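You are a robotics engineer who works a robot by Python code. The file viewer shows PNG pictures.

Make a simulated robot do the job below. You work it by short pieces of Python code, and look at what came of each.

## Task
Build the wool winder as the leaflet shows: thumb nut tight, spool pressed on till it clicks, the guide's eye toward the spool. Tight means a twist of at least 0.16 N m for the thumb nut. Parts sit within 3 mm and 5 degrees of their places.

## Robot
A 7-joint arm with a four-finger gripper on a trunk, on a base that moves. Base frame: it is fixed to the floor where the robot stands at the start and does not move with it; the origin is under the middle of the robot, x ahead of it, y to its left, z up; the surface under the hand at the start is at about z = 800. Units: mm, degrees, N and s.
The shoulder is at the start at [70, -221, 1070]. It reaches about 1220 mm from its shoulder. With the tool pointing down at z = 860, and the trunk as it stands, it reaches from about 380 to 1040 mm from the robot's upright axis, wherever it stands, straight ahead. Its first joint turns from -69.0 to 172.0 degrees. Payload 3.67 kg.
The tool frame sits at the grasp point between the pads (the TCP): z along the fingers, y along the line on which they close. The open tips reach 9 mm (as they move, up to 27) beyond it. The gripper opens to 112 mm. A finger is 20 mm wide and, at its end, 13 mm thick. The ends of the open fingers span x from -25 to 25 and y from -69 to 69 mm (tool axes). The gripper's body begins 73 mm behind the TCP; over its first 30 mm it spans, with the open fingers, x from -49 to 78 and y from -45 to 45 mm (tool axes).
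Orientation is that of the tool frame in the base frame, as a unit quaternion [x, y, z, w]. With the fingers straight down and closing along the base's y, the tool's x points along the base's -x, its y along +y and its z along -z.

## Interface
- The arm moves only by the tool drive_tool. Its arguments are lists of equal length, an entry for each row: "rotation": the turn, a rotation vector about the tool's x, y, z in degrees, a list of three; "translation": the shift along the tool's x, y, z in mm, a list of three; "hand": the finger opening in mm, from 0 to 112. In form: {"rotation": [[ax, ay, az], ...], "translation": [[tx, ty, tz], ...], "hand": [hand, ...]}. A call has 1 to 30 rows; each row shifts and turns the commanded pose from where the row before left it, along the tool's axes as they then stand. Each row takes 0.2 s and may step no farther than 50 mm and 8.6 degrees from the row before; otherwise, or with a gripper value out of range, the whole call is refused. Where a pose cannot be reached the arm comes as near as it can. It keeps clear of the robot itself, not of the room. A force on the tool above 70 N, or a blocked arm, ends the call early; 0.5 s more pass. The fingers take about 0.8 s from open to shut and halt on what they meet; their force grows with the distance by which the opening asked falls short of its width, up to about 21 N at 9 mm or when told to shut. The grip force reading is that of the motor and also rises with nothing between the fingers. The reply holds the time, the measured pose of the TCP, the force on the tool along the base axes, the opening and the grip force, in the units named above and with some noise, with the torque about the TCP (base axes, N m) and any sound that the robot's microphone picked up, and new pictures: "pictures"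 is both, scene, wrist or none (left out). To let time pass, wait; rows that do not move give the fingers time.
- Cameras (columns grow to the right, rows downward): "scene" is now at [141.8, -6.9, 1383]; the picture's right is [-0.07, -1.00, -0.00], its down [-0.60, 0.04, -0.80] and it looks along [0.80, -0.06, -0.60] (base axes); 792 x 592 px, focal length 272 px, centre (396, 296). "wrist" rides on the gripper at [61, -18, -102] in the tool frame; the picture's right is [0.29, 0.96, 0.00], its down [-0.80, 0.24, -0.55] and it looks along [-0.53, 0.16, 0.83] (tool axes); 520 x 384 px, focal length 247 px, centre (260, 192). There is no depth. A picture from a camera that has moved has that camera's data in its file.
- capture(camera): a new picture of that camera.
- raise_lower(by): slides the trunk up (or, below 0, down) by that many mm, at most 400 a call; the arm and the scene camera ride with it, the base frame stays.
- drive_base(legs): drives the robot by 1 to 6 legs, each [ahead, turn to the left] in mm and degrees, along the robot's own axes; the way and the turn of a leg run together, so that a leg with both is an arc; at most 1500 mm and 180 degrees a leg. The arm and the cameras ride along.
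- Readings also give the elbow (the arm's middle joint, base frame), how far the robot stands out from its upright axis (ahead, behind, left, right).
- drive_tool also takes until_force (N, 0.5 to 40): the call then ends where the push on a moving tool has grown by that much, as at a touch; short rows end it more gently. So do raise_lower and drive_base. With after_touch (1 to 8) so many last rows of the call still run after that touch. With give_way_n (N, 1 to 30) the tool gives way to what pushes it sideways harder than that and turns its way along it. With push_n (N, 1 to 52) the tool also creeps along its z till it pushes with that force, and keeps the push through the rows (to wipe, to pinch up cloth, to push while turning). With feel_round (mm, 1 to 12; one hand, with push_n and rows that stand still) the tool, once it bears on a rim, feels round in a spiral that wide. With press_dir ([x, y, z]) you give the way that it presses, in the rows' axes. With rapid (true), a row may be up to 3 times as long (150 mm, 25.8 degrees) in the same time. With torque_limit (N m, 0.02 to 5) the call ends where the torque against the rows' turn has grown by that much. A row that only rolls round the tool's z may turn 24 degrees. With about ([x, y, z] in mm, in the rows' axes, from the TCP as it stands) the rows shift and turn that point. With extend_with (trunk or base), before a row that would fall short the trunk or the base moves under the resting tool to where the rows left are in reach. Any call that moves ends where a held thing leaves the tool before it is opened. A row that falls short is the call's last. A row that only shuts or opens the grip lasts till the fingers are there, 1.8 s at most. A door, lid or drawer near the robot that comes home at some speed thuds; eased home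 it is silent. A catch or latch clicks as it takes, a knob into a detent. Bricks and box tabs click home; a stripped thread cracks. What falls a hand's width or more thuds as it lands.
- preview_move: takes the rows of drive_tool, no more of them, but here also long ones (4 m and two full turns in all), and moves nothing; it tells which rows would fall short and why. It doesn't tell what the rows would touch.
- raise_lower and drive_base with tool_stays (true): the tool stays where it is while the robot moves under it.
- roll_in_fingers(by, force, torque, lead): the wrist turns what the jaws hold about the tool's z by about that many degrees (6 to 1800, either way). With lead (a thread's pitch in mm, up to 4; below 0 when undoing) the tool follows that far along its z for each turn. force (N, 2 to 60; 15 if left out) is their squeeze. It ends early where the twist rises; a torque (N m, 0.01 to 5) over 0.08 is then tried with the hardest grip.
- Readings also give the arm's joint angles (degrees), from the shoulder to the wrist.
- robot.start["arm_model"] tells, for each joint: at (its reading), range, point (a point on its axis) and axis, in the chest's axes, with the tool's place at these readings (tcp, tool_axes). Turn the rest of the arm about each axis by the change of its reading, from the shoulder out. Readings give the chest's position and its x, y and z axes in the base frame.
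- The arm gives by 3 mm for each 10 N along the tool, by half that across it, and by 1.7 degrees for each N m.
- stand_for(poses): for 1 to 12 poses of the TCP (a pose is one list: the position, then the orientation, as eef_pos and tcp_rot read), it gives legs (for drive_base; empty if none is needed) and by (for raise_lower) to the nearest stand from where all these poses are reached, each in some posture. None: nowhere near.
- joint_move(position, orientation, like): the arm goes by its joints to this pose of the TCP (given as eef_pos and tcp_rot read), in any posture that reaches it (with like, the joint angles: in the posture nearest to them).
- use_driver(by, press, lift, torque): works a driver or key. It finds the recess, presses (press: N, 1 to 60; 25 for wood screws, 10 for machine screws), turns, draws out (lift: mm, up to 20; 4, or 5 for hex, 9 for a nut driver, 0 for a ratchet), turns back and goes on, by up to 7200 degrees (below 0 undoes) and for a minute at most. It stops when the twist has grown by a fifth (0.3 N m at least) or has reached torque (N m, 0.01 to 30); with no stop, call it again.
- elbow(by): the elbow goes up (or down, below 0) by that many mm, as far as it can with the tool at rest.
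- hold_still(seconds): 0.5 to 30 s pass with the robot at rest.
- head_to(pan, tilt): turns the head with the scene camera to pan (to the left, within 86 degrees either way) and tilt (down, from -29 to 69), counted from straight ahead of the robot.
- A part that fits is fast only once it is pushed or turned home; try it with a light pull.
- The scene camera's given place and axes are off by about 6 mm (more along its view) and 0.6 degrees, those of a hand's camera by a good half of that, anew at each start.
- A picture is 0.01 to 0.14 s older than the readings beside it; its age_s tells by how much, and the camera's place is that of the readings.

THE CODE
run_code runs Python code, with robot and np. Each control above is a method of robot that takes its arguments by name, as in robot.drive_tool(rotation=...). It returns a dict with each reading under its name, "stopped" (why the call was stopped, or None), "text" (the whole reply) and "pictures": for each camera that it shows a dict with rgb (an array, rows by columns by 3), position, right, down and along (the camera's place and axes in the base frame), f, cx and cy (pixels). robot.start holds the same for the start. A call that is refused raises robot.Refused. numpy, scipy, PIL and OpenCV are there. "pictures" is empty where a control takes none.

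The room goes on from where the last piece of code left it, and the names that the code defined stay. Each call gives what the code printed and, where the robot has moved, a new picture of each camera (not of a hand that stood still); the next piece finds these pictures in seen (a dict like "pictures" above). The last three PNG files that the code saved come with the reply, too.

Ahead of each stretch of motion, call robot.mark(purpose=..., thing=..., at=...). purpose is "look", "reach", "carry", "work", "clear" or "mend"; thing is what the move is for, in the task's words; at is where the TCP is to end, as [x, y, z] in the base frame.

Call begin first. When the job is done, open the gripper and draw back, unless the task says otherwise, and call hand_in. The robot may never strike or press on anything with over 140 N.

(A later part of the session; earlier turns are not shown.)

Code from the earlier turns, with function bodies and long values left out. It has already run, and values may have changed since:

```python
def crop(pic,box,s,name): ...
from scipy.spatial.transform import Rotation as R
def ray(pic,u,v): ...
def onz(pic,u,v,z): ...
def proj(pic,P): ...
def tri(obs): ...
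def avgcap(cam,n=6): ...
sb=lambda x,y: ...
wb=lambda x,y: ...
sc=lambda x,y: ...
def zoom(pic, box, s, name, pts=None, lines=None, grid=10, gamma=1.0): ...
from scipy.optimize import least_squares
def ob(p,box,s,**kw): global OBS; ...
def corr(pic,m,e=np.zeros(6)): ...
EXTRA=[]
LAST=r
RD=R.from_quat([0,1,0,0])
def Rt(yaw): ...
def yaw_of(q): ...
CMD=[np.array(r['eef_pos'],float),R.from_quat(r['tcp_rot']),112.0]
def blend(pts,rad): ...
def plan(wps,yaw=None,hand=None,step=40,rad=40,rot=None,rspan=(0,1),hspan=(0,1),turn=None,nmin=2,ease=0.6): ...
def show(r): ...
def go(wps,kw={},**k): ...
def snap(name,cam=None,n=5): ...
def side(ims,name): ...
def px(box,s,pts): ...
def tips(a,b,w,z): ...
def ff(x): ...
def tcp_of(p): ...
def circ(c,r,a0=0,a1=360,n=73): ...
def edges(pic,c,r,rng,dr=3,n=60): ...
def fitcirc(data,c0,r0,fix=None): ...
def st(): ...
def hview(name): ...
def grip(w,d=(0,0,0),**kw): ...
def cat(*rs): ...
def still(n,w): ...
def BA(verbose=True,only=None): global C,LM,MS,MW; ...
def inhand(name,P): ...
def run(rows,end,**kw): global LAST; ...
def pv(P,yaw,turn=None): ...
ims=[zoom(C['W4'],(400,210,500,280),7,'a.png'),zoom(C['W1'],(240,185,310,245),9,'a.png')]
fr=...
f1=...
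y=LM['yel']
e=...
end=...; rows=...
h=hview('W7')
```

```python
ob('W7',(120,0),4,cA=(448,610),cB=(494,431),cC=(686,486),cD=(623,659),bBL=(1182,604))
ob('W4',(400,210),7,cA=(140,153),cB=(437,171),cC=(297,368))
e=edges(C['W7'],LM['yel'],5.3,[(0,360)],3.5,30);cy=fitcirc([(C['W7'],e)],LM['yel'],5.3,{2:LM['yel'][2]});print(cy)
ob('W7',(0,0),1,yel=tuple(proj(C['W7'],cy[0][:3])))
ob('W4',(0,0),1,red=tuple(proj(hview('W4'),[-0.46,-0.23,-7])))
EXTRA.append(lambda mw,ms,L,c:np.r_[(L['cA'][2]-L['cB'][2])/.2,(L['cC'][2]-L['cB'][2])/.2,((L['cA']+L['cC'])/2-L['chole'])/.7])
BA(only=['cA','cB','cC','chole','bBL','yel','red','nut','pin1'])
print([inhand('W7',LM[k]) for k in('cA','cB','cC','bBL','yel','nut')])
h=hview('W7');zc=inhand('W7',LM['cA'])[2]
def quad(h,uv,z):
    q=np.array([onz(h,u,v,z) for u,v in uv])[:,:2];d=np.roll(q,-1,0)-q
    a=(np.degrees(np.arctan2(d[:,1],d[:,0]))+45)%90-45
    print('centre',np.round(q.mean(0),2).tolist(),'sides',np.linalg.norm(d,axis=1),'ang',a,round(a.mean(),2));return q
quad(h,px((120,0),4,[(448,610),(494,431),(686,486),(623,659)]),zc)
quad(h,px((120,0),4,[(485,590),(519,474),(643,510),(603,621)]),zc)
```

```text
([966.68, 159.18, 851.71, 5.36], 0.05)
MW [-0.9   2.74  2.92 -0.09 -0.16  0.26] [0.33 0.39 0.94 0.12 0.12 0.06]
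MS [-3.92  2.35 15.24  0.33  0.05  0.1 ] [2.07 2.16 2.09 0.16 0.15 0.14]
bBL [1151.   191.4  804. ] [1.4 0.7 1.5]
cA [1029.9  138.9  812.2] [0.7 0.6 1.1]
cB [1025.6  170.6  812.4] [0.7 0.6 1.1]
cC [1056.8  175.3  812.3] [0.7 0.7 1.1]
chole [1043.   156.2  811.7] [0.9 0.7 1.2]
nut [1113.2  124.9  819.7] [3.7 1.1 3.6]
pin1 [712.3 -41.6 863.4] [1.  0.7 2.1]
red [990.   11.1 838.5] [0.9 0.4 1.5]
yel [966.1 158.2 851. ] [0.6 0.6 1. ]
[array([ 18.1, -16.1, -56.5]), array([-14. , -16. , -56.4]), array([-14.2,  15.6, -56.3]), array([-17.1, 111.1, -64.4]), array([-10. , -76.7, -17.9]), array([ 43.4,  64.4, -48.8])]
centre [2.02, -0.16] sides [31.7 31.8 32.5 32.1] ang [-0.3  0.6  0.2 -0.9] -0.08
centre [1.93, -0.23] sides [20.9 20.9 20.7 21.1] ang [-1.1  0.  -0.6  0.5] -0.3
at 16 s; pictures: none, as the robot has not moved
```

```python
def hd(v): return (CMD[1]*RD.inv()).apply(v)
p=CMD[0]+hd([2.0,0,0])
robot.mark(purpose="reach",thing="crank",at=(p-[0,0,36]).tolist())
r=go([p-[0,0,10],p-[0,0,36]],hand=39,step=10,rad=6,hspan=(0,0.2))
snap('W8');h=hview('W8')
zoom(h,(170,60,370,260),5.5,'a.png',lines=[[[x,y,-20.4] for x,y in[(16,16),(16,-16),(-16,-16),(-16,16),(16,16)]]])
```

```text
rows 5
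t 17.5 pos [1043.0, 153.2, 835.6] ypr [-82.13, 0.0, -0.0] F [-1.3, -0.9, 8.2] T [-0.1, 0.03, -0.06] w 38.5 ff 0.1 
  q [123.4, -14.7, 25.0, 71.4, -16.4, -52.9, 118.0] stopped None
  > joints allow a turn about the tool's z of: [30.0, -310.0]
at 18 s; pictures: scene, wrist, a.png
```

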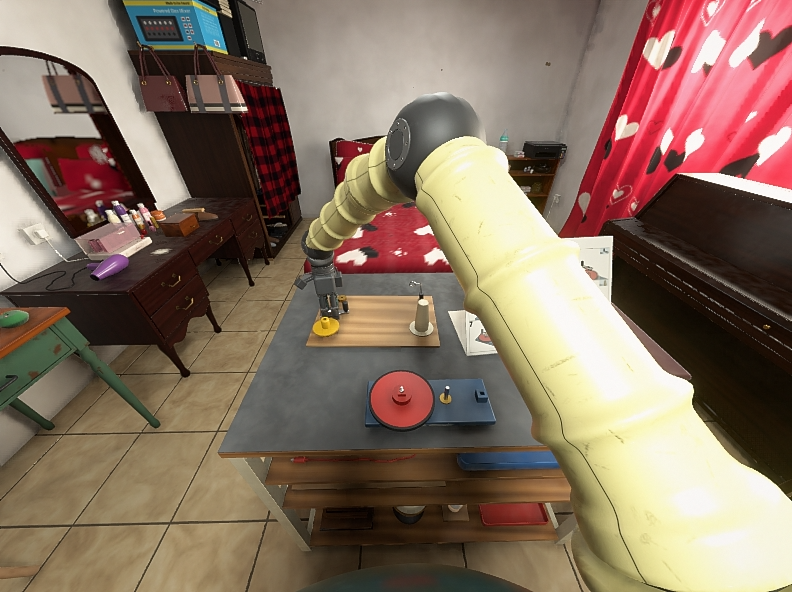

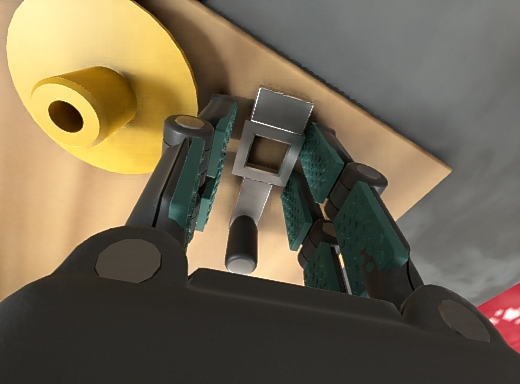

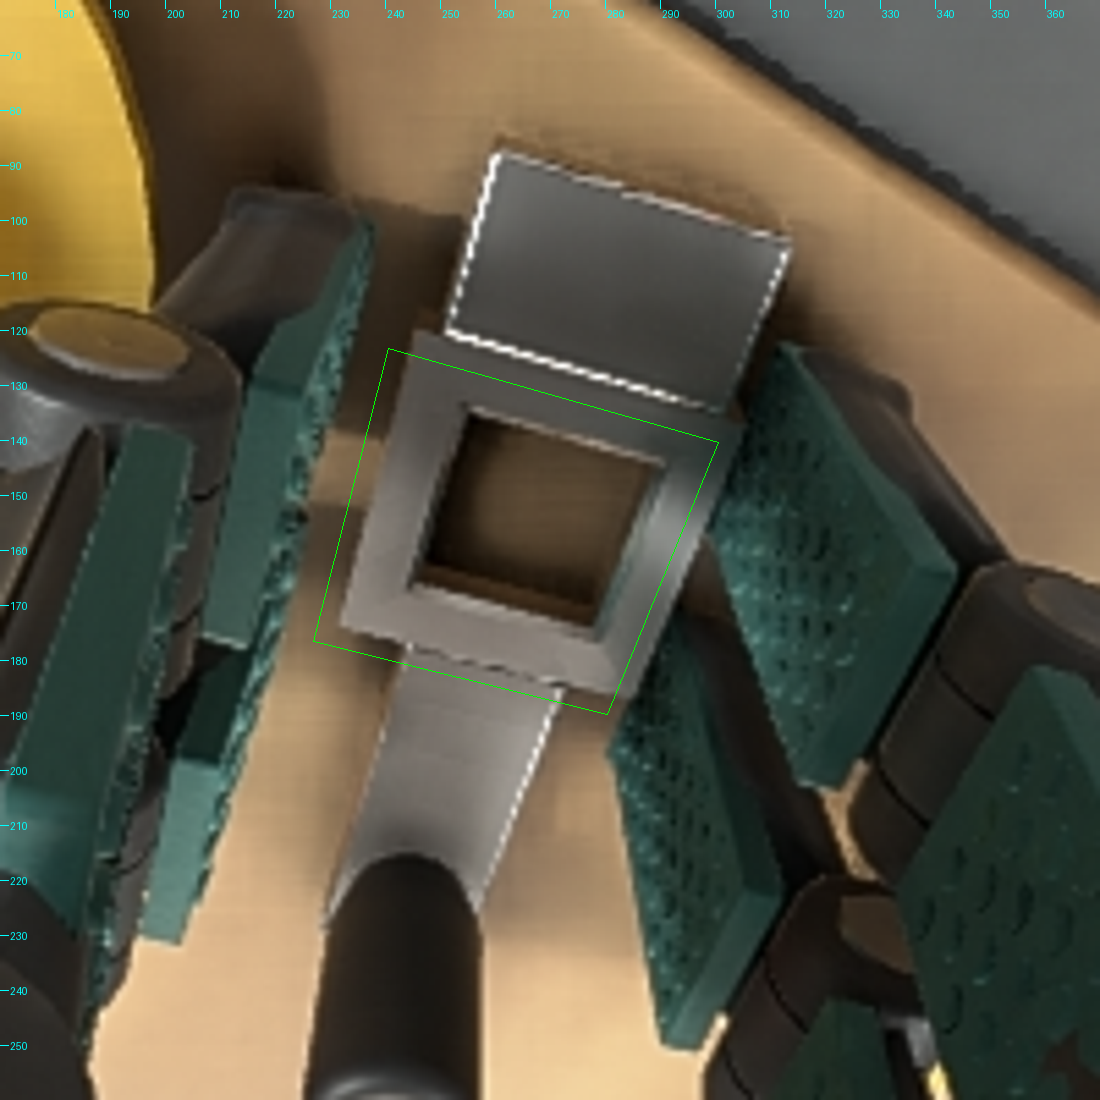

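```python
uv=px((170,60),5.5,[(341,623),(415,330),(742,424),(631,699)]);ui=px((170,60),5.5,[(409,589),(464,403),(667,462),(597,640)])
for z in(-21,-22,-23): quad(h,uv,z);quad(h,ui,z)
st()
e=edges(h,[-12,-75,17],5.3,[(0,360)],3,30);print(fitcirc([(h,e)],[-12,-75,17],5.3,{2:16.5}))
print([onz(h,452,171,z) for z in(-28,-30)])
```

```text
centre [-2.27, 1.91] sides [31.5 31.7 31.9 31.7] ang [ 0.6  0.1  0.5 -0.6] 0.14
centre [-2.45, 2.06] sides [20.4 20.2 20.5 20.2] ang [-0.2 -0.5 -0.3 -0.8] -0.42
centre [-1.82, 2.08] sides [31.7 32.  32.1 31.9] ang [ 0.6  0.1  0.5 -0.6] 0.14
centre [-2.0, 2.22] sides [20.5 20.3 20.6 20.3] ang [-0.2 -0.5 -0.3 -0.8] -0.42
centre [-1.37, 2.24] sides [32.  32.2 32.4 32.2] ang [ 0.6  0.1  0.5 -0.6] 0.14
centre [-1.55, 2.39] sides [20.7 20.5 20.8 20.5] ang [-0.2 -0.5 -0.3 -0.8] -0.42
cam tcp [1042.4  154.6  834.4] [-82.13, 0.0, 0.02] cmd [1041.8  154.5  832. ]
([-13.74, -74.32, 16.5, 5.44], 0.04)
[array([-20.9, 111.5, -28. ]), array([-20.4, 113.5, -30. ])]
at 18 s; pictures: none, as the robot has not moved
```

```python
rows,end=plan([CMD[0]+hd([-1.6,1.8,3.0])],nmin=1); end[2]=0.
r=run(cat(rows,still(1,0)),end);st()
snap('W9');h=hview('W9')
zoom(h,(170,60,370,260),5.5,'a.png',lines=[[[x,y,-22.5] for x,y in[(16,16),(16,-16),(-16,-16),(-16,16),(16,16)]]])
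```

```text
t 18.2 pos [1045.2, 155.0, 835.3] ypr [-82.13, 0.0, -0.0] F [-0.7, -0.3, 2.8] T [0.01, -0.03, -0.02] w 31.8 ff 20.6 
  q [123.4, -14.9, 25.0, 71.0, -16.3, -53.1, 118.0] stopped None
  > joints allow a turn about the tool's z of: [30.0, -310.0]
cam tcp [1044.   157.1  834.4] [-82.12, -0.04, 0.09] cmd [1043.3  156.4  835. ]
at 18 s; pictures: scene, wrist, a.png
```

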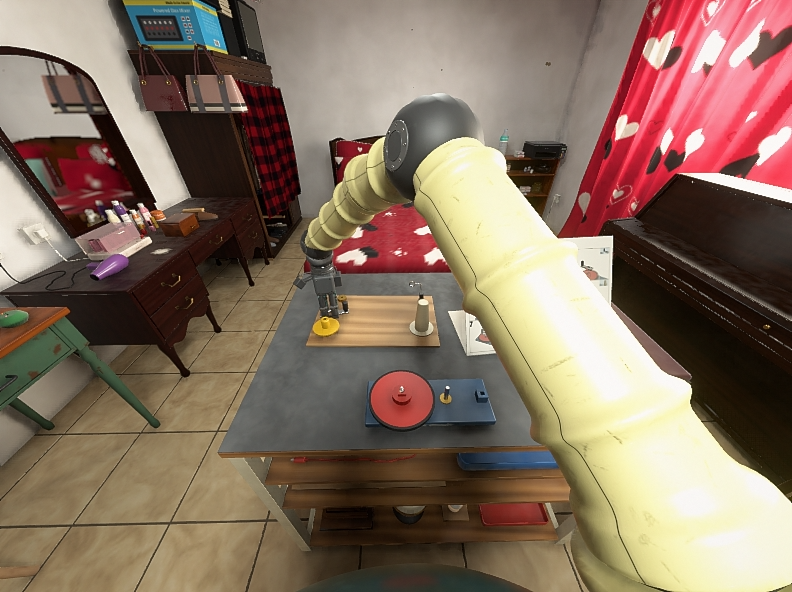

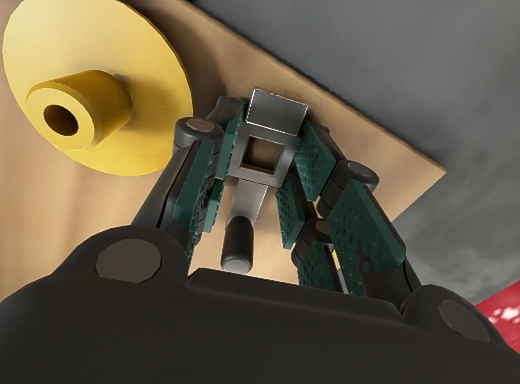

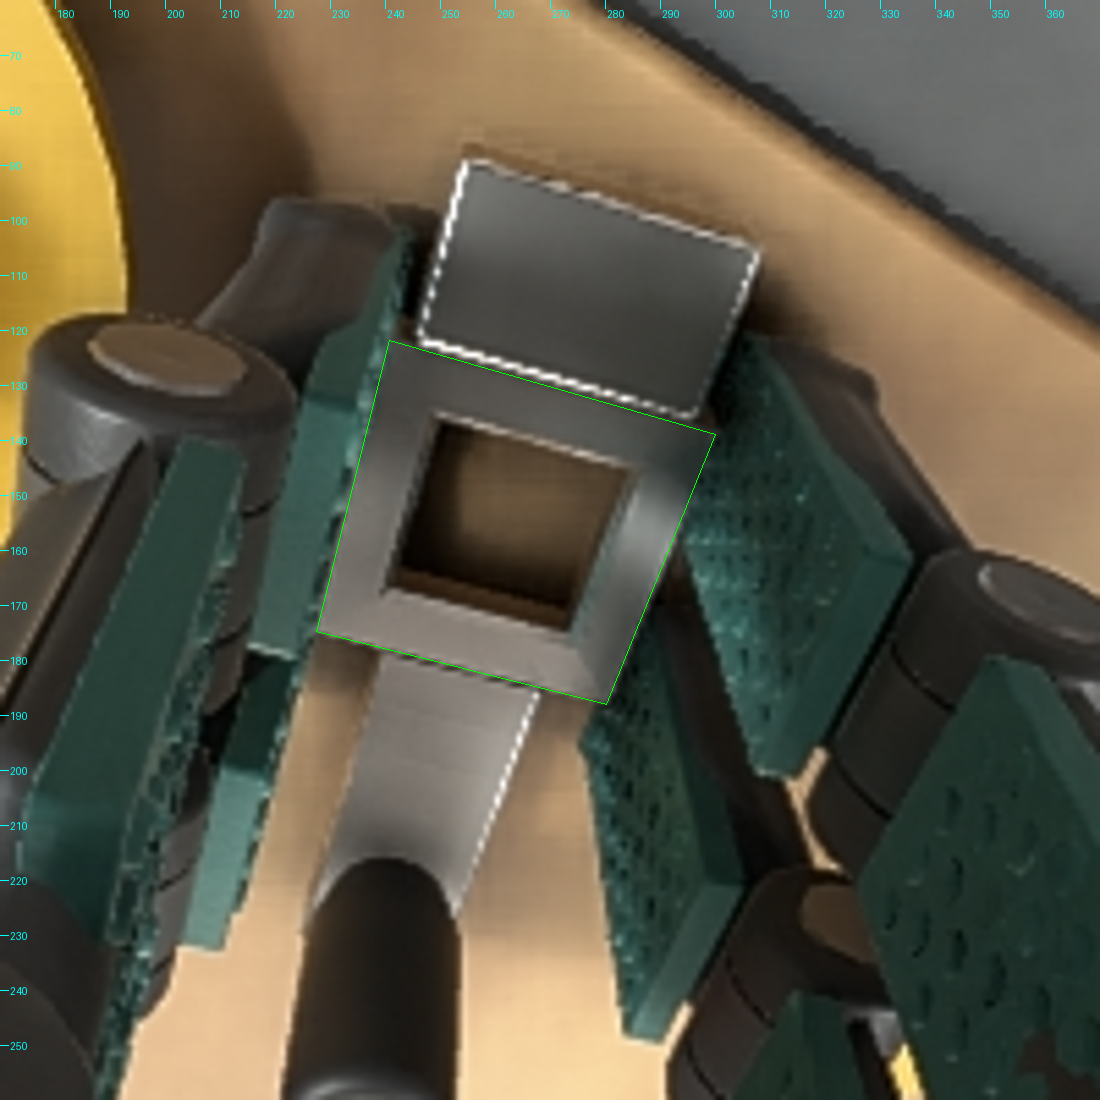

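```python
robot.mark(purpose="carry",thing="crank",at=[712,-42.5,874])
p=CMD[0]
rows,end=plan([[p[0],p[1],925],[711.8,-42.5,930],[711.8,-42.5,900]],yaw=86.8,turn=168.8,step=48,rad=40,rspan=(0.1,0.95))
print(robot.preview_move(**rows)['text'],len(rows['hand']))
r=run(rows,end);st()
snap('W10');h=hview('W10')
zoom(h,(170,60,370,260),5.5,'a.png',lines=[[[x,y,-22.5] for x,y in[(16,16),(16,-16),(-16,-16),(-16,16),(16,16)]]])
```

```text
every row is in reach 24
t 19.7 pos [1036.5, 151.6, 912.0] ypr [-56.97, 0.05, 0.16] F [0.4, -0.2, -0.1] T [-0.02, 0.0, 0.0] w 0.2 ff 15.4 
  q [127.3, -10.1, 31.7, 72.3, -22.2, -58.9, 96.4] stopped stopped in row 6: the held thing left the tool; the commanded pose is now the measured one
  > joints allow a turn about the tool's z of: [60.0, -290.0]
  > stopped in row 6: the held thing left the tool; the commanded pose is now the measured one
cam tcp [1035.9  151.5  910.4] [-56.79, 0.24, 0.23] cmd [1035.2  151.1  911.2]
at 20 s; pictures: scene, wrist, a.png
```

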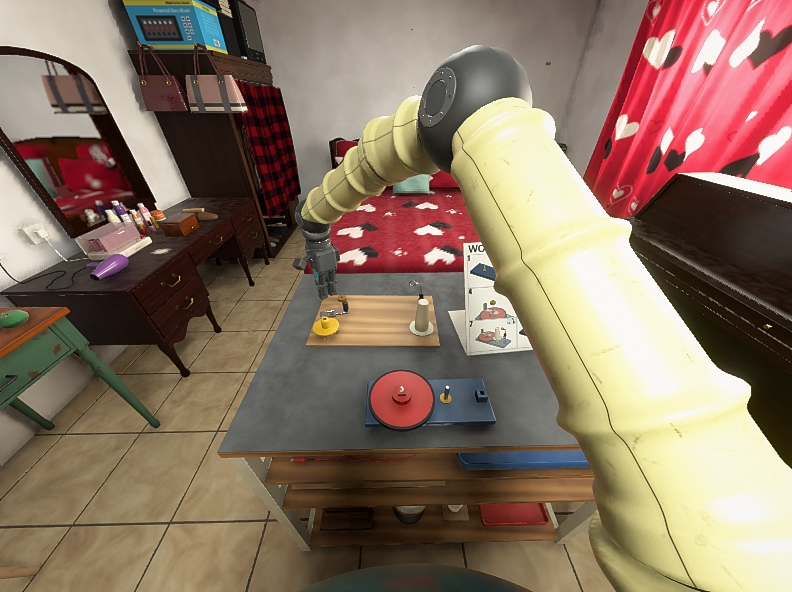

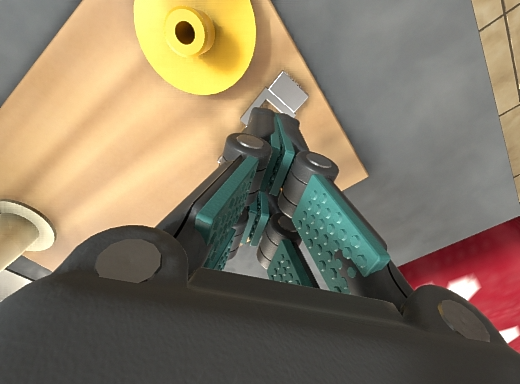

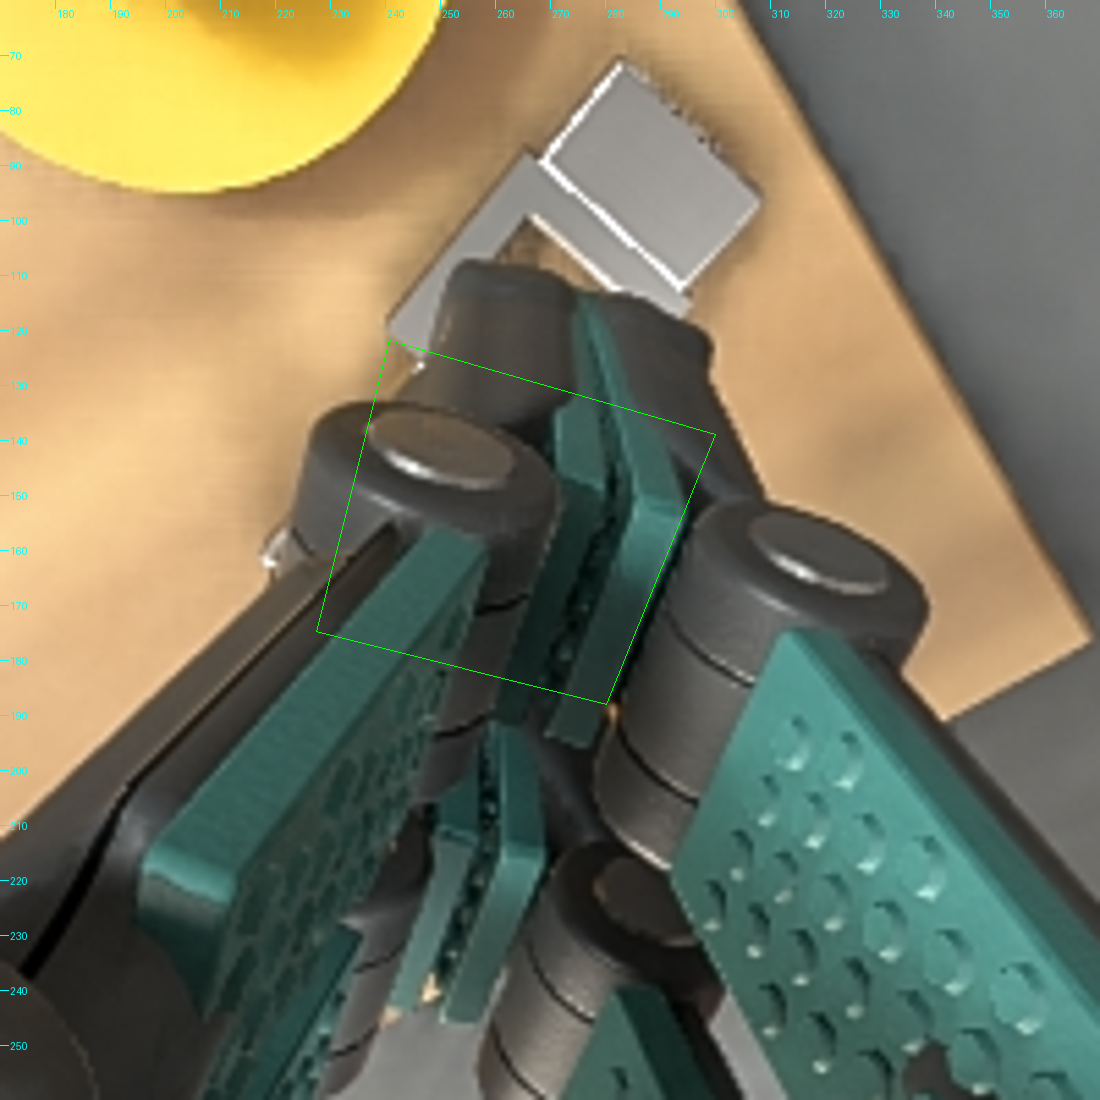

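```python
print([onz(C['W10'],u,v,812.5) for u,v in px((170,60),5.5,[(386,330),(527,149),(693,298)])], LM['cA'],LM['cB'],LM['cC'])
u,v=px((400,210),7,[(108,110)])[0]
for z in(804,805,806,807,808):print(z,onz(C['W4'],u,v,z))
h=hview('W7')
for z in(-18,-20,-22):print(onz(h,*px((120,0),4,[(476,908)])[0],z),np.linalg.norm(onz(h,*px((120,0),4,[(424,897)])[0],z-2)-onz(h,*px((120,0),4,[(531,897)])[0],z-2)))
e=edges(C['W10'],LM['yel'],5.3,[(0,360)],3.5,30);print(fitcirc([(C['W10'],e)],LM['yel'],5.3,{2:LM['yel'][2]}))
snap('S10')
side([zoom(C['S1'],(300,280,370,350),9,'a.png'),zoom(C['S10'],(300,280,370,350),9,'a.png')],'a.png')
```

```text
[array([1026.6,  136.9,  812.5]), array([1020.8,  168.6,  812.5]), array([1052.1,  174.1,  812.5])] [1029.9  138.9  812.2] [1025.6  170.6  812.4] [1056.8  175.3  812.3]
804 [1031.   140.4  804. ]
805 [1030.3  139.4  805. ]
806 [1029.6  138.4  806. ]
807 [1028.9  137.4  807. ]
808 [1028.2  136.4  808. ]
[ 48.9  -0.9 -18. ] 17.25217518219946
[ 50.6  -0.6 -20. ] 17.537831211679205
[ 52.4  -0.3 -22. ] 17.823487241158947
([964.92, 156.54, 850.98, 5.37], 0.04)
at 20 s; pictures: a.png
```

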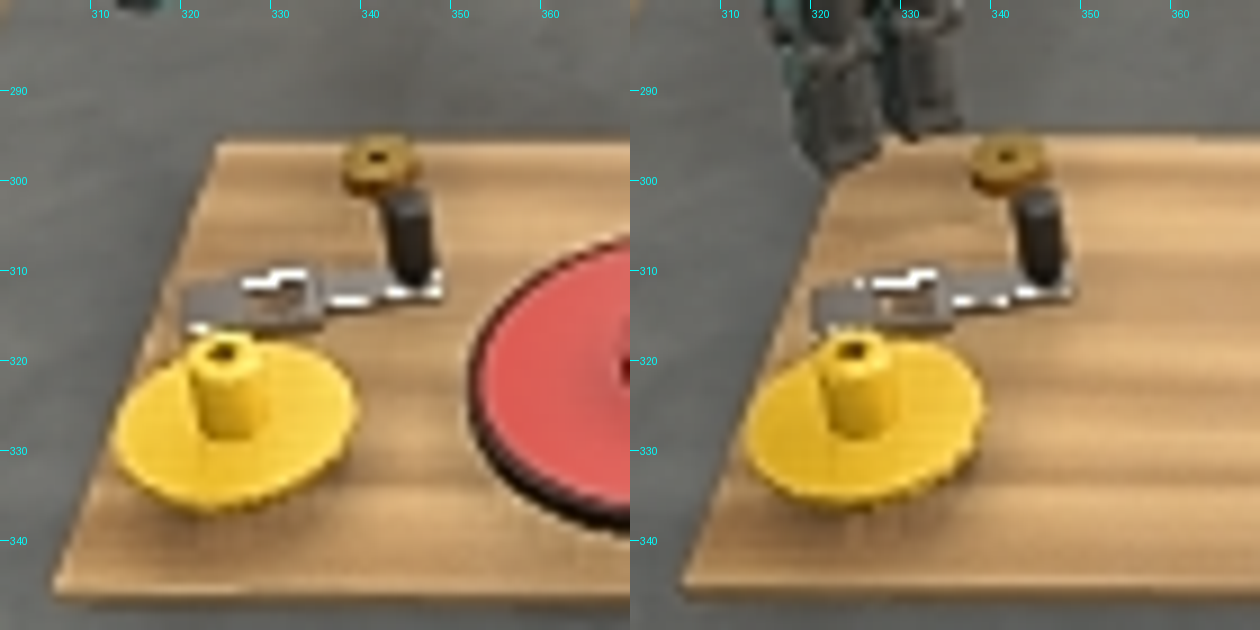

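```python
robot.mark(purpose="mend",thing="crank",at=[1049.2,109,846])
CMD[0]=np.array([1036,151.5,911.3])
r=go([[1049.2,109,895],[1049.2,109,846]],yaw=-80,hand=38,step=16,rad=18,rspan=(0,0.55),hspan=(0,0.25));st()
snap('W11');h=hview('W11')
zoom(h,(170,0,400,240),4.5,'a.png',lines=[[[x-48.5,y,-33.5] for x,y in[(16,16),(16,-16),(-16,-16),(-16,16),(16,16)]],circ([0,0,2],8.8)])
```

```text
rows 8
t 21.6 pos [1050.5, 109.4, 845.8] ypr [-79.93, 0.34, 0.13] F [0.5, 1.0, -0.5] T [-0.03, -0.03, 0.03] w 37.9 ff 0.0 
  q [124.8, -11.2, 24.4, 73.8, -17.1, -52.8, 113.5] stopped None
  > joints allow a turn about the tool's z of: [50.0, -310.0]
cam tcp [1050.8  109.6  844.3] [-79.89, 0.27, 0.34] cmd [1049.2  109.   846. ]
at 22 s; pictures: scene, wrist, a.png
```

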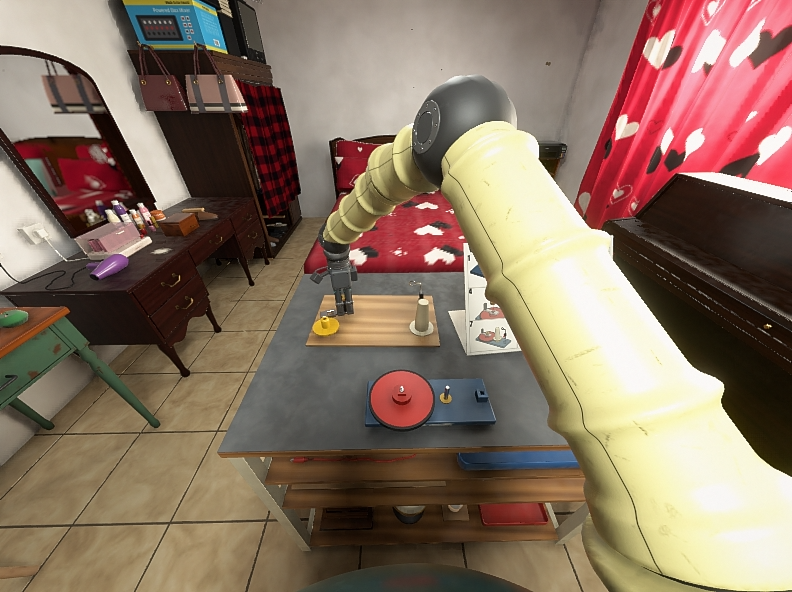

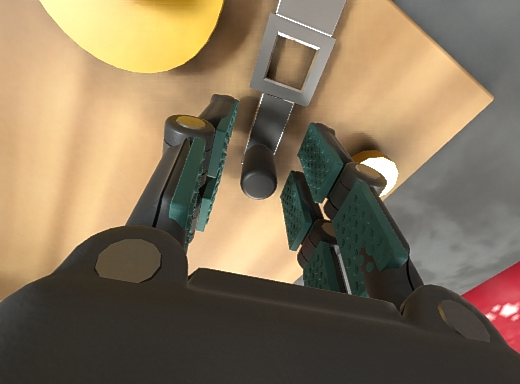

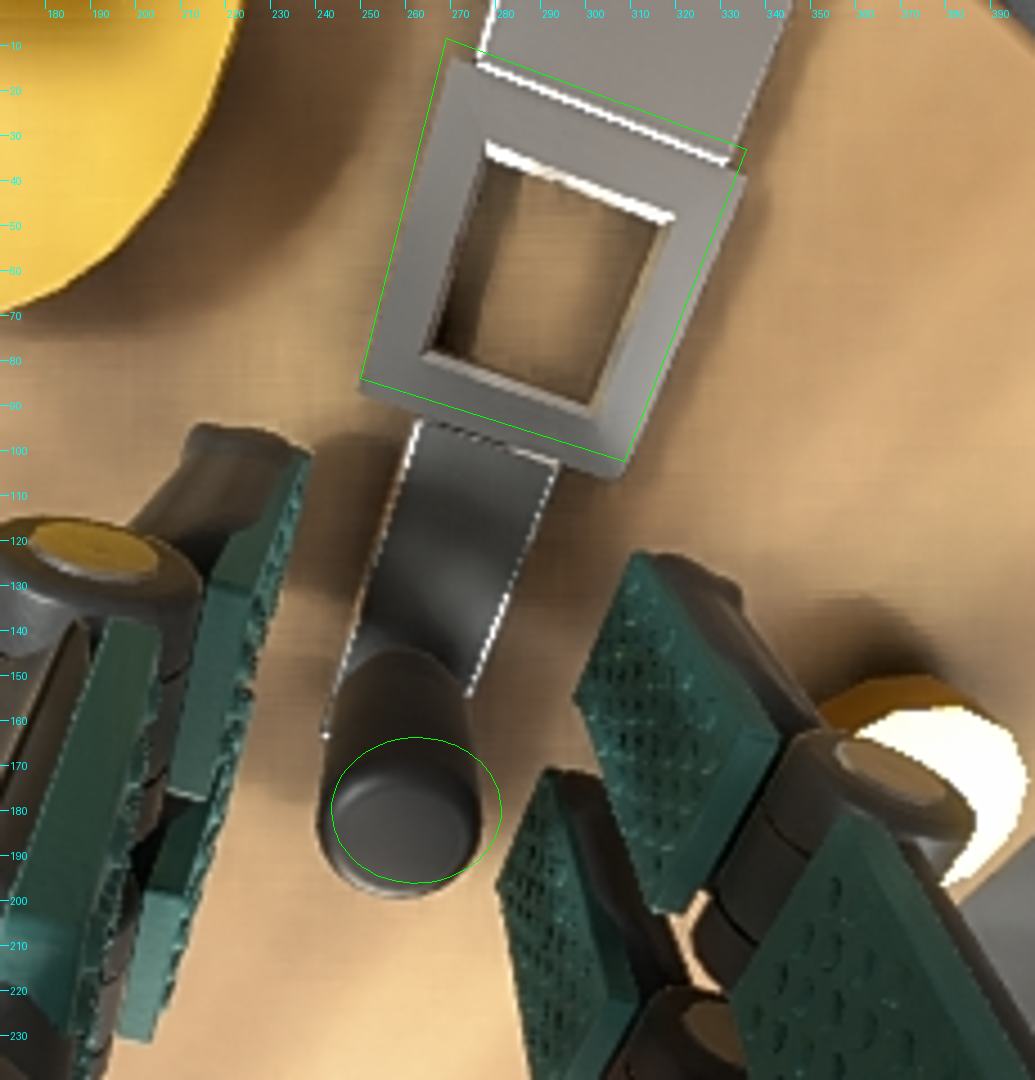

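```python
rows,end=plan([CMD[0]+hd([1.7,-1.2,0])],nmin=1,hand=28); end[2]=0.
r=run(cat(rows,still(2,0)),end);st()
snap('W12');h=hview('W12')
zoom(h,(170,0,400,240),4.5,'a.png',lines=[[[x-48.5,y,-33.5] for x,y in[(16,16),(16,-16),(-16,-16),(-16,16),(16,16)]],circ([0,0,2],8.8)])
```

```text
t 22.5 pos [1049.3, 106.8, 846.5] ypr [-79.86, 0.03, 0.32] F [-0.7, -0.5, -0.7] T [0.0, 0.0, 0.04] w 15.1 ff 21.5 
  q [125.1, -11.0, 24.3, 74.5, -17.1, -52.3, 113.6] stopped None
  > mean force: [-0.39, 0.07, -0.34]
  > joints allow a turn about the tool's z of: [50.0, -310.0]
cam tcp [1048.8  107.6  845.6] [-79.94, -0.01, 0.3] cmd [1048.3  107.1  846. ]
at 23 s; pictures: scene, wrist, a.png
```

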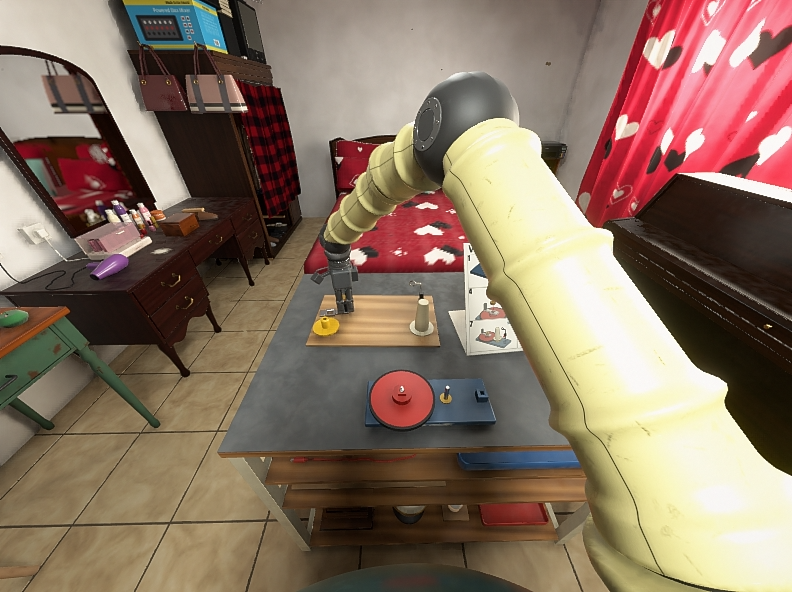

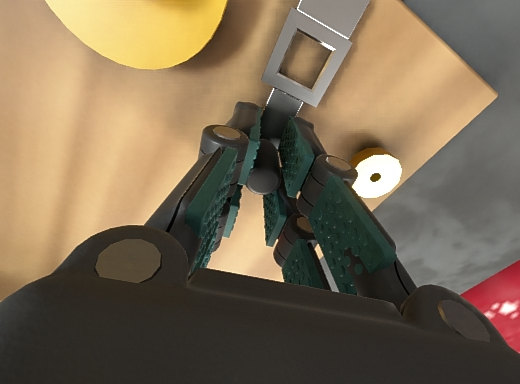

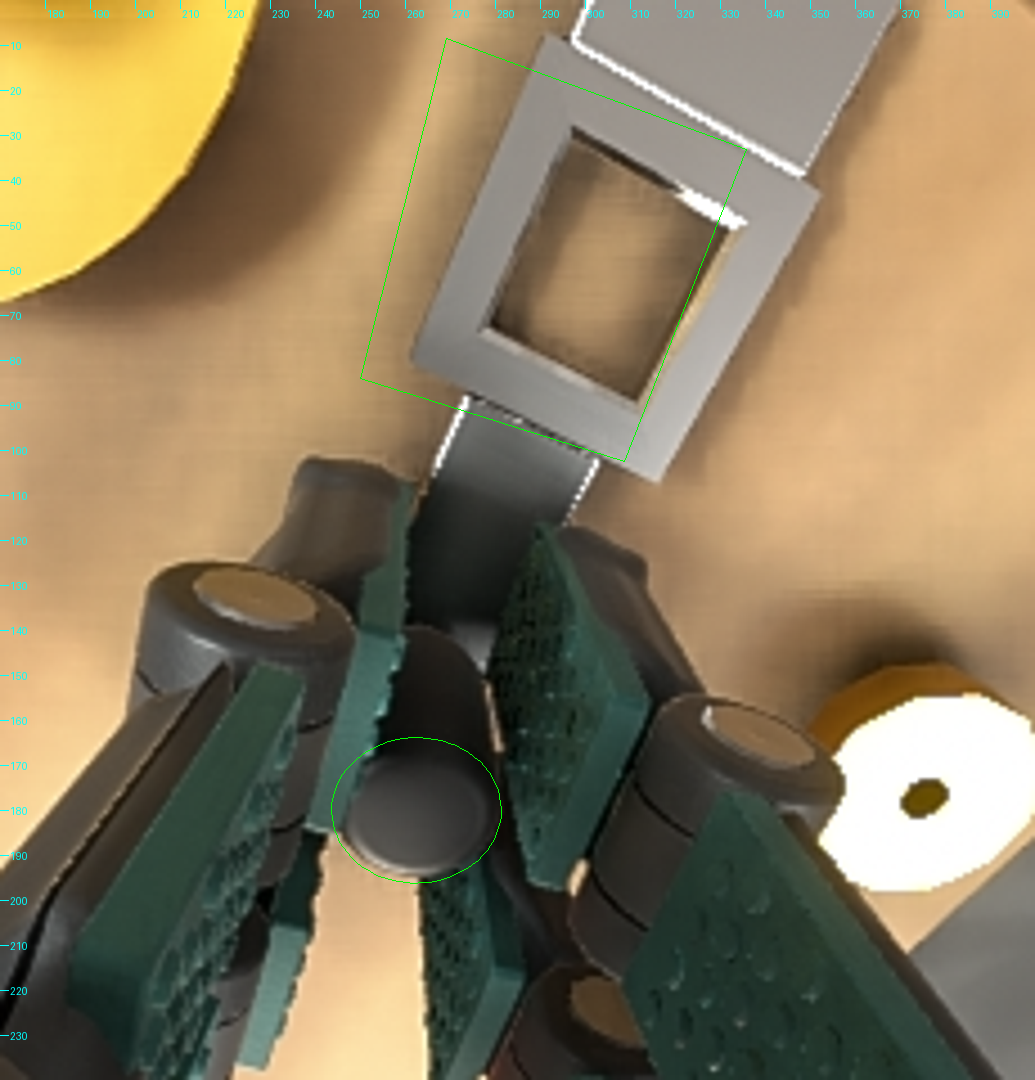

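```python
def pnp(h,uv,model,x0):
    def f(x): return (proj(h,R.from_euler('zyx',x[3:],degrees=True).apply(model)+x[:3])-uv).ravel()
    s=least_squares(f,x0);print('pose',np.round(s.x,2).tolist(),'rms',round(float(np.sqrt(np.mean(s.fun**2))),2));return s.x
SQ=np.array([[1,-1,0],[-1,-1,0],[-1,1,0],[1,1,0]],float)
uv=px((170,0),4.5,[(409,361),(547,35),(821,192),(657,484)]);ui=px((170,0),4.5,[(478,328),(573,124),(748,220),(640,411)])
x=pnp(h,np.r_[uv,ui],np.r_[SQ*16,SQ*10.35],[-48,6,-33,0,0,0])
quad(h,uv,-33.5)
ob('W12',(170,0),4.5,nut=(924,798));ob('W12',(0,0),1,bBL=(497.5,95))
yaw=86.8-x[3]; off=R.from_euler('z',yaw,degrees=True).apply([x[0],x[1],0]); tgt=np.array([712.3,-42.2,0])-off;print(yaw,tgt)
robot.mark(purpose="carry",thing="crank",at=[tgt[0],tgt[1],885])
p=CMD[0]
rows,end=plan([[p[0],p[1],930],[tgt[0],tgt[1],940],[tgt[0],tgt[1],913]],yaw=yaw,turn=yaw+80,step=48,rad=40,rspan=(0.12,0.96),ease=0.8)
print(robot.preview_move(**rows)['text'],len(rows['hand']))
r=run(rows,end);st()
snap('W13');h=hview('W13')
zoom(h,(200,0,400,200),5.5,'a.png',pts=np.r_[uv,ui])
```

```text
pose [-49.71, 6.85, -33.12, -8.05, -0.99, 1.3] rms 0.48
centre [-49.43, 6.93] sides [32.1 32.1 32.4 32.3] ang [-8.1 -7.6 -7.7 -8.2] -7.92
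94.84791297176349 [714.9   7.9   0. ]
every row is in reach 25
t 28.0 pos [717.4, 7.4, 915.0] ypr [94.94, 0.24, -0.09] F [0.3, -0.3, -1.1] T [0.01, -0.01, -0.01] w 15.1 ff 20.5 
  q [133.6, 22.5, 53.9, 128.4, -63.5, -55.7, -10.6] stopped None
  > joints allow a turn about the tool's z of: [240.0, -170.0]
cam tcp [715.4   7.5 914.7] [95.11, 0.15, 0.01] cmd [714.9   7.9 913. ]
at 28 s; pictures: scene, wrist, a.png
```

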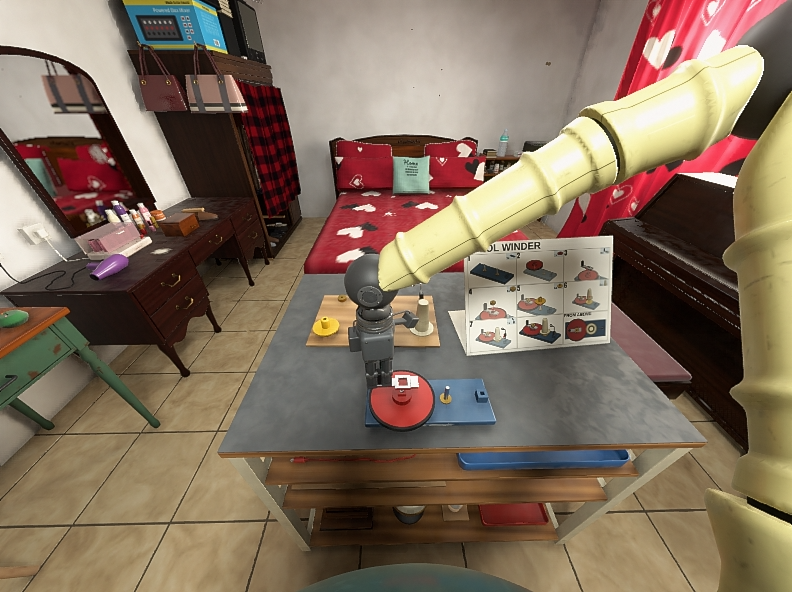

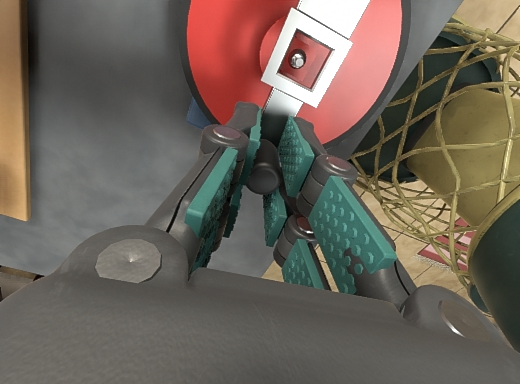

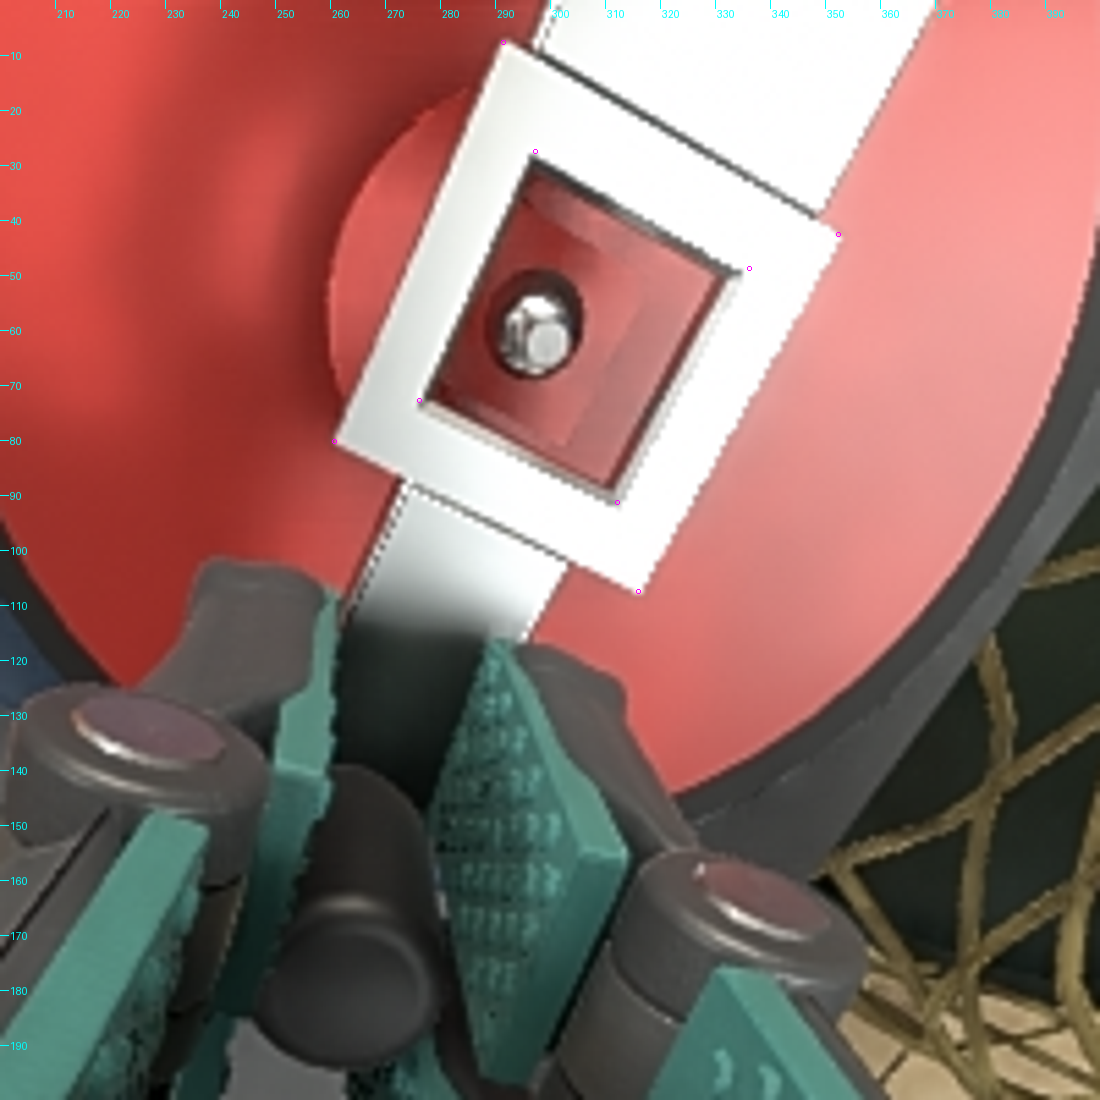

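```python
h5=hview('W5');e=edges(h5,[-0.75,-0.47,-28.6],68.7,[(-15,15),(105,250)],2.,120);print('red r',fitcirc([(h5,e)],[0,0,-28],68.7,{2:-28.62}))
e=edges(h,[-49,7,-83],68.7,[(-100,-35),(35,100)],3,120);cw=fitcirc([(h,e)],[-49,7,-83],68.7,{3:68.72});print('disc',cw)
zt=cw[0][2]+22
print('stud',onz(h,*px((200,0),5.5,[(545,342)])[0],zt+11),'hole',onz(h,*px((200,0),5.5,[(535,324)])[0],zt))
b=[onz(h,u,v,zt) for u,v in px((200,0),5.5,[(653,271),(567,447)])];print(b,np.degrees(np.arctan2(*(b[1]-b[0])[1::-1])))
bs=R.from_euler('z',-8,degrees=True).apply(np.r_[SQ,SQ[:1]]*9)+[cw[0][0],cw[0][1],zt]
hh=dict(h);a=h['rgb'].astype(float);hh['rgb']=np.clip((a-[110,40,40])*2.5,0,255).astype(np.uint8)
side([zoom(hh,(270,25,340,100),9,'a.png'),zoom(h,(270,25,340,100),9,'a.png',lines=[bs])],'a.png')
```

```text
red r ([-0.5, -0.38, -28.62, 68.04], 0.04)
disc ([-47.92, 7.02, -84.72, 68.72], 0.06)
stud [-47.6   7.2 -51.7] hole [-48.2   7.3 -62.7]
[array([-56.3,  17.4, -62.7]), array([-37.9,  15.2, -62.7])] -6.920952633817479
at 28 s; pictures: a.png
```

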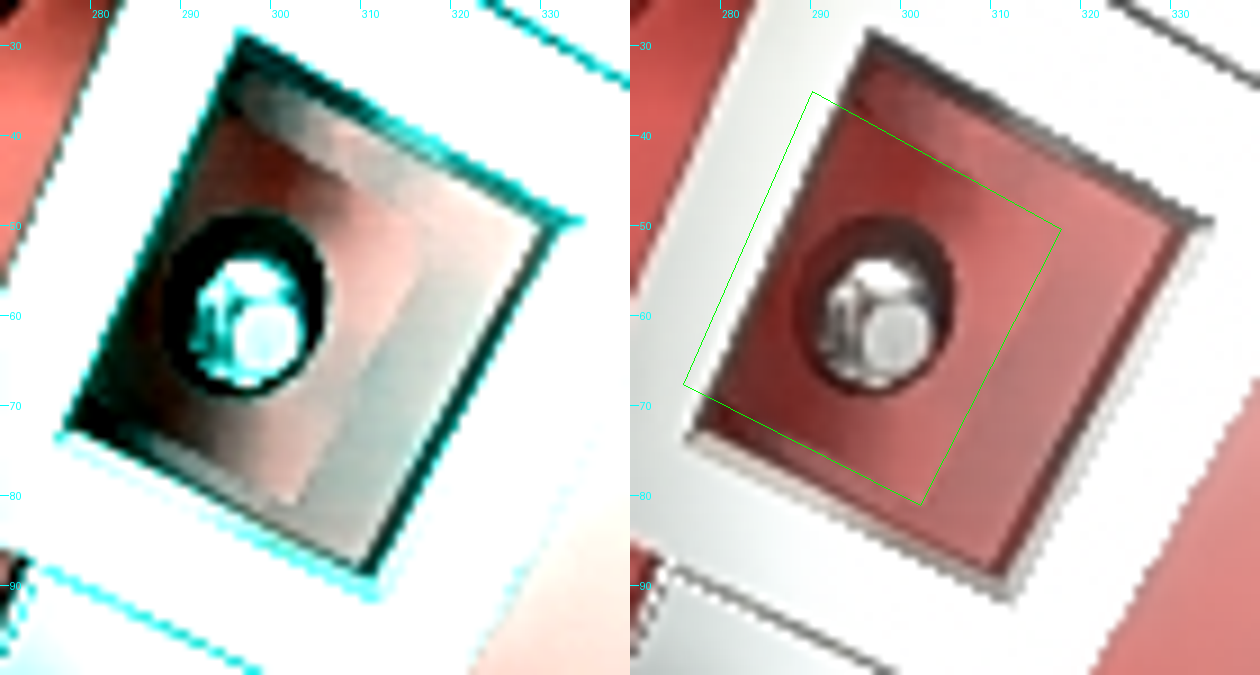

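```python
p=CMD[0]+hd([1.3,0,0])
r=go([p-[0,0,5],p-[0,0,17]],step=7,rad=3);st()
snap('W14');h=hview('W14')
e=edges(h,[-49.5,7,-65],68.,[(-100,-35),(35,100)],3,120);cw=fitcirc([(h,e)],[-49,7,-65],68.,{3:68.04});print('disc',cw)
zt=cw[0][2]+22
bs=R.from_euler('z',-8,degrees=True).apply(np.r_[SQ,SQ[:1]]*9)+[cw[0][0],cw[0][1],zt]
side([zoom(h,(270,25,340,100),9,'a.png'),zoom(h,(270,25,340,100),9,'a.png',lines=[bs,circ([cw[0][0],cw[0][1],zt],5.25)])],'a.png')
```

```text
rows 4
t 29.2 pos [717.1, 7.4, 897.0] ypr [94.94, 0.24, -0.09] F [0.0, 0.0, -1.7] T [0.02, -0.01, -0.02] w 15.1 ff 21.2 
  q [132.7, 21.5, 52.6, 128.6, -65.1, -53.9, -9.5] stopped None
  > joints allow a turn about the tool's z of: [240.0, -170.0]
cam tcp [716.6   8.6 896.4] [95.05, 0.22, -0.06] cmd [714.8   9.2 896. ]
disc ([-49.98, 6.28, -64.88, 68.04], 0.06)
at 29 s; pictures: scene, wrist, a.png
```

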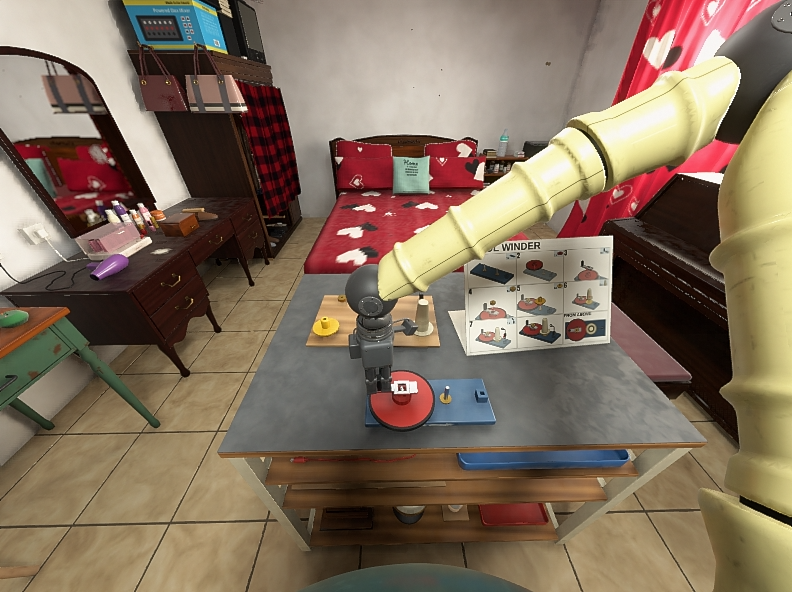

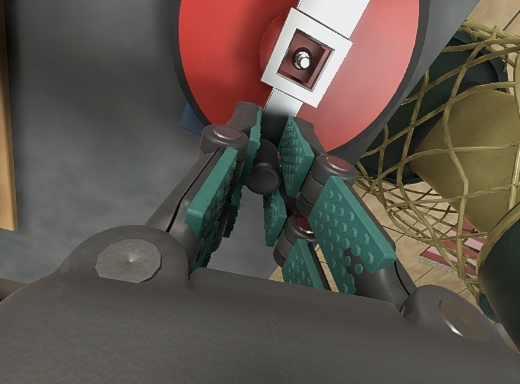

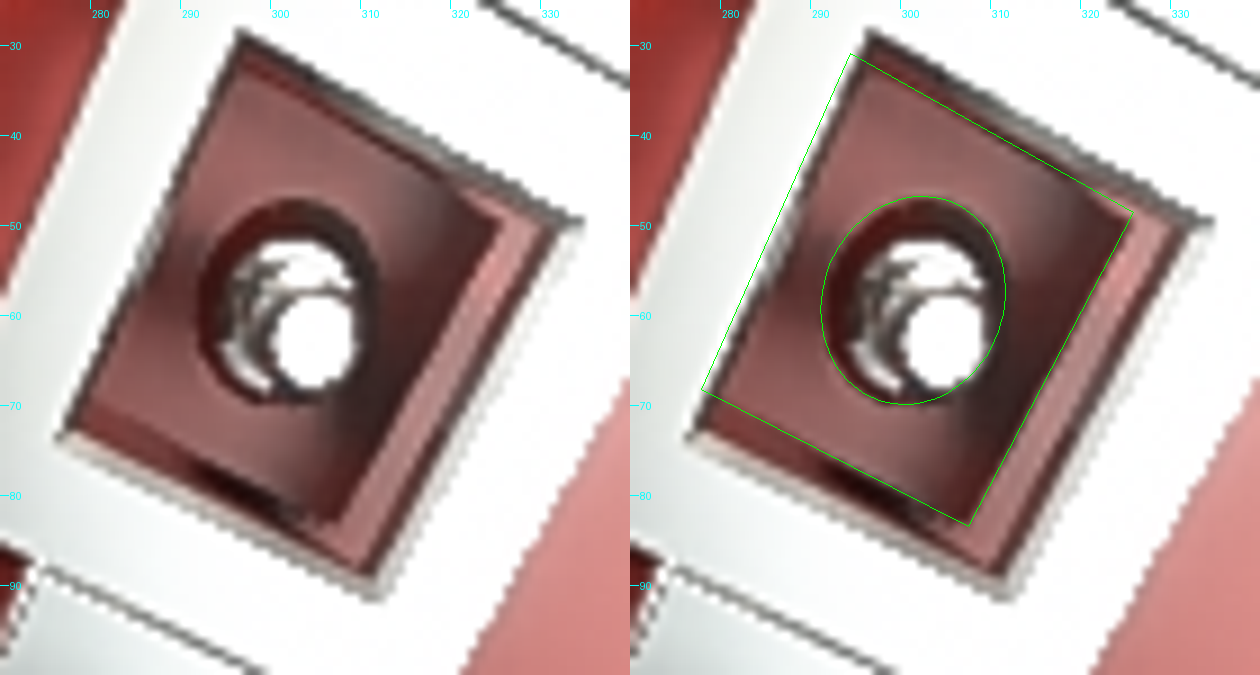

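```python
p=CMD[0]+hd([-0.3,-0.5,0])
r=go([p-[0,0,1.5],p-[0,0,13.5]],step=2.3,rad=1,ease=0,kw=dict(until_force=2.5));st()
snap('W15');h=hview('W15')
e=edges(h,[-49.5,7,-54],68.,[(-100,-35),(35,100)],3,120);cw=fitcirc([(h,e)],[-49,7,-55],68.,{3:68.04});print('disc',cw)
zoom(h,(240,0,380,130),7,'a.png',pts=np.r_[uv,ui])
```

```text
rows 6
t 30.9 pos [715.6, 7.5, 884.3] ypr [94.94, 0.24, -0.09] F [-0.1, -0.5, -0.6] T [0.02, -0.08, 0.02] w 15.1 ff 20.0 
  q [131.7, 21.0, 51.9, 128.9, -66.8, -52.9, -8.4] stopped None
  > joints allow a turn about the tool's z of: [240.0, -170.0]
cam tcp [715.5   6.3 882.7] [94.99, 0.19, -0.02] cmd [715.3   9.  882.5]
disc ([-49.65, 5.91, -51.82, 68.04], 0.05)
at 31 s; pictures: scene, wrist, a.png
```

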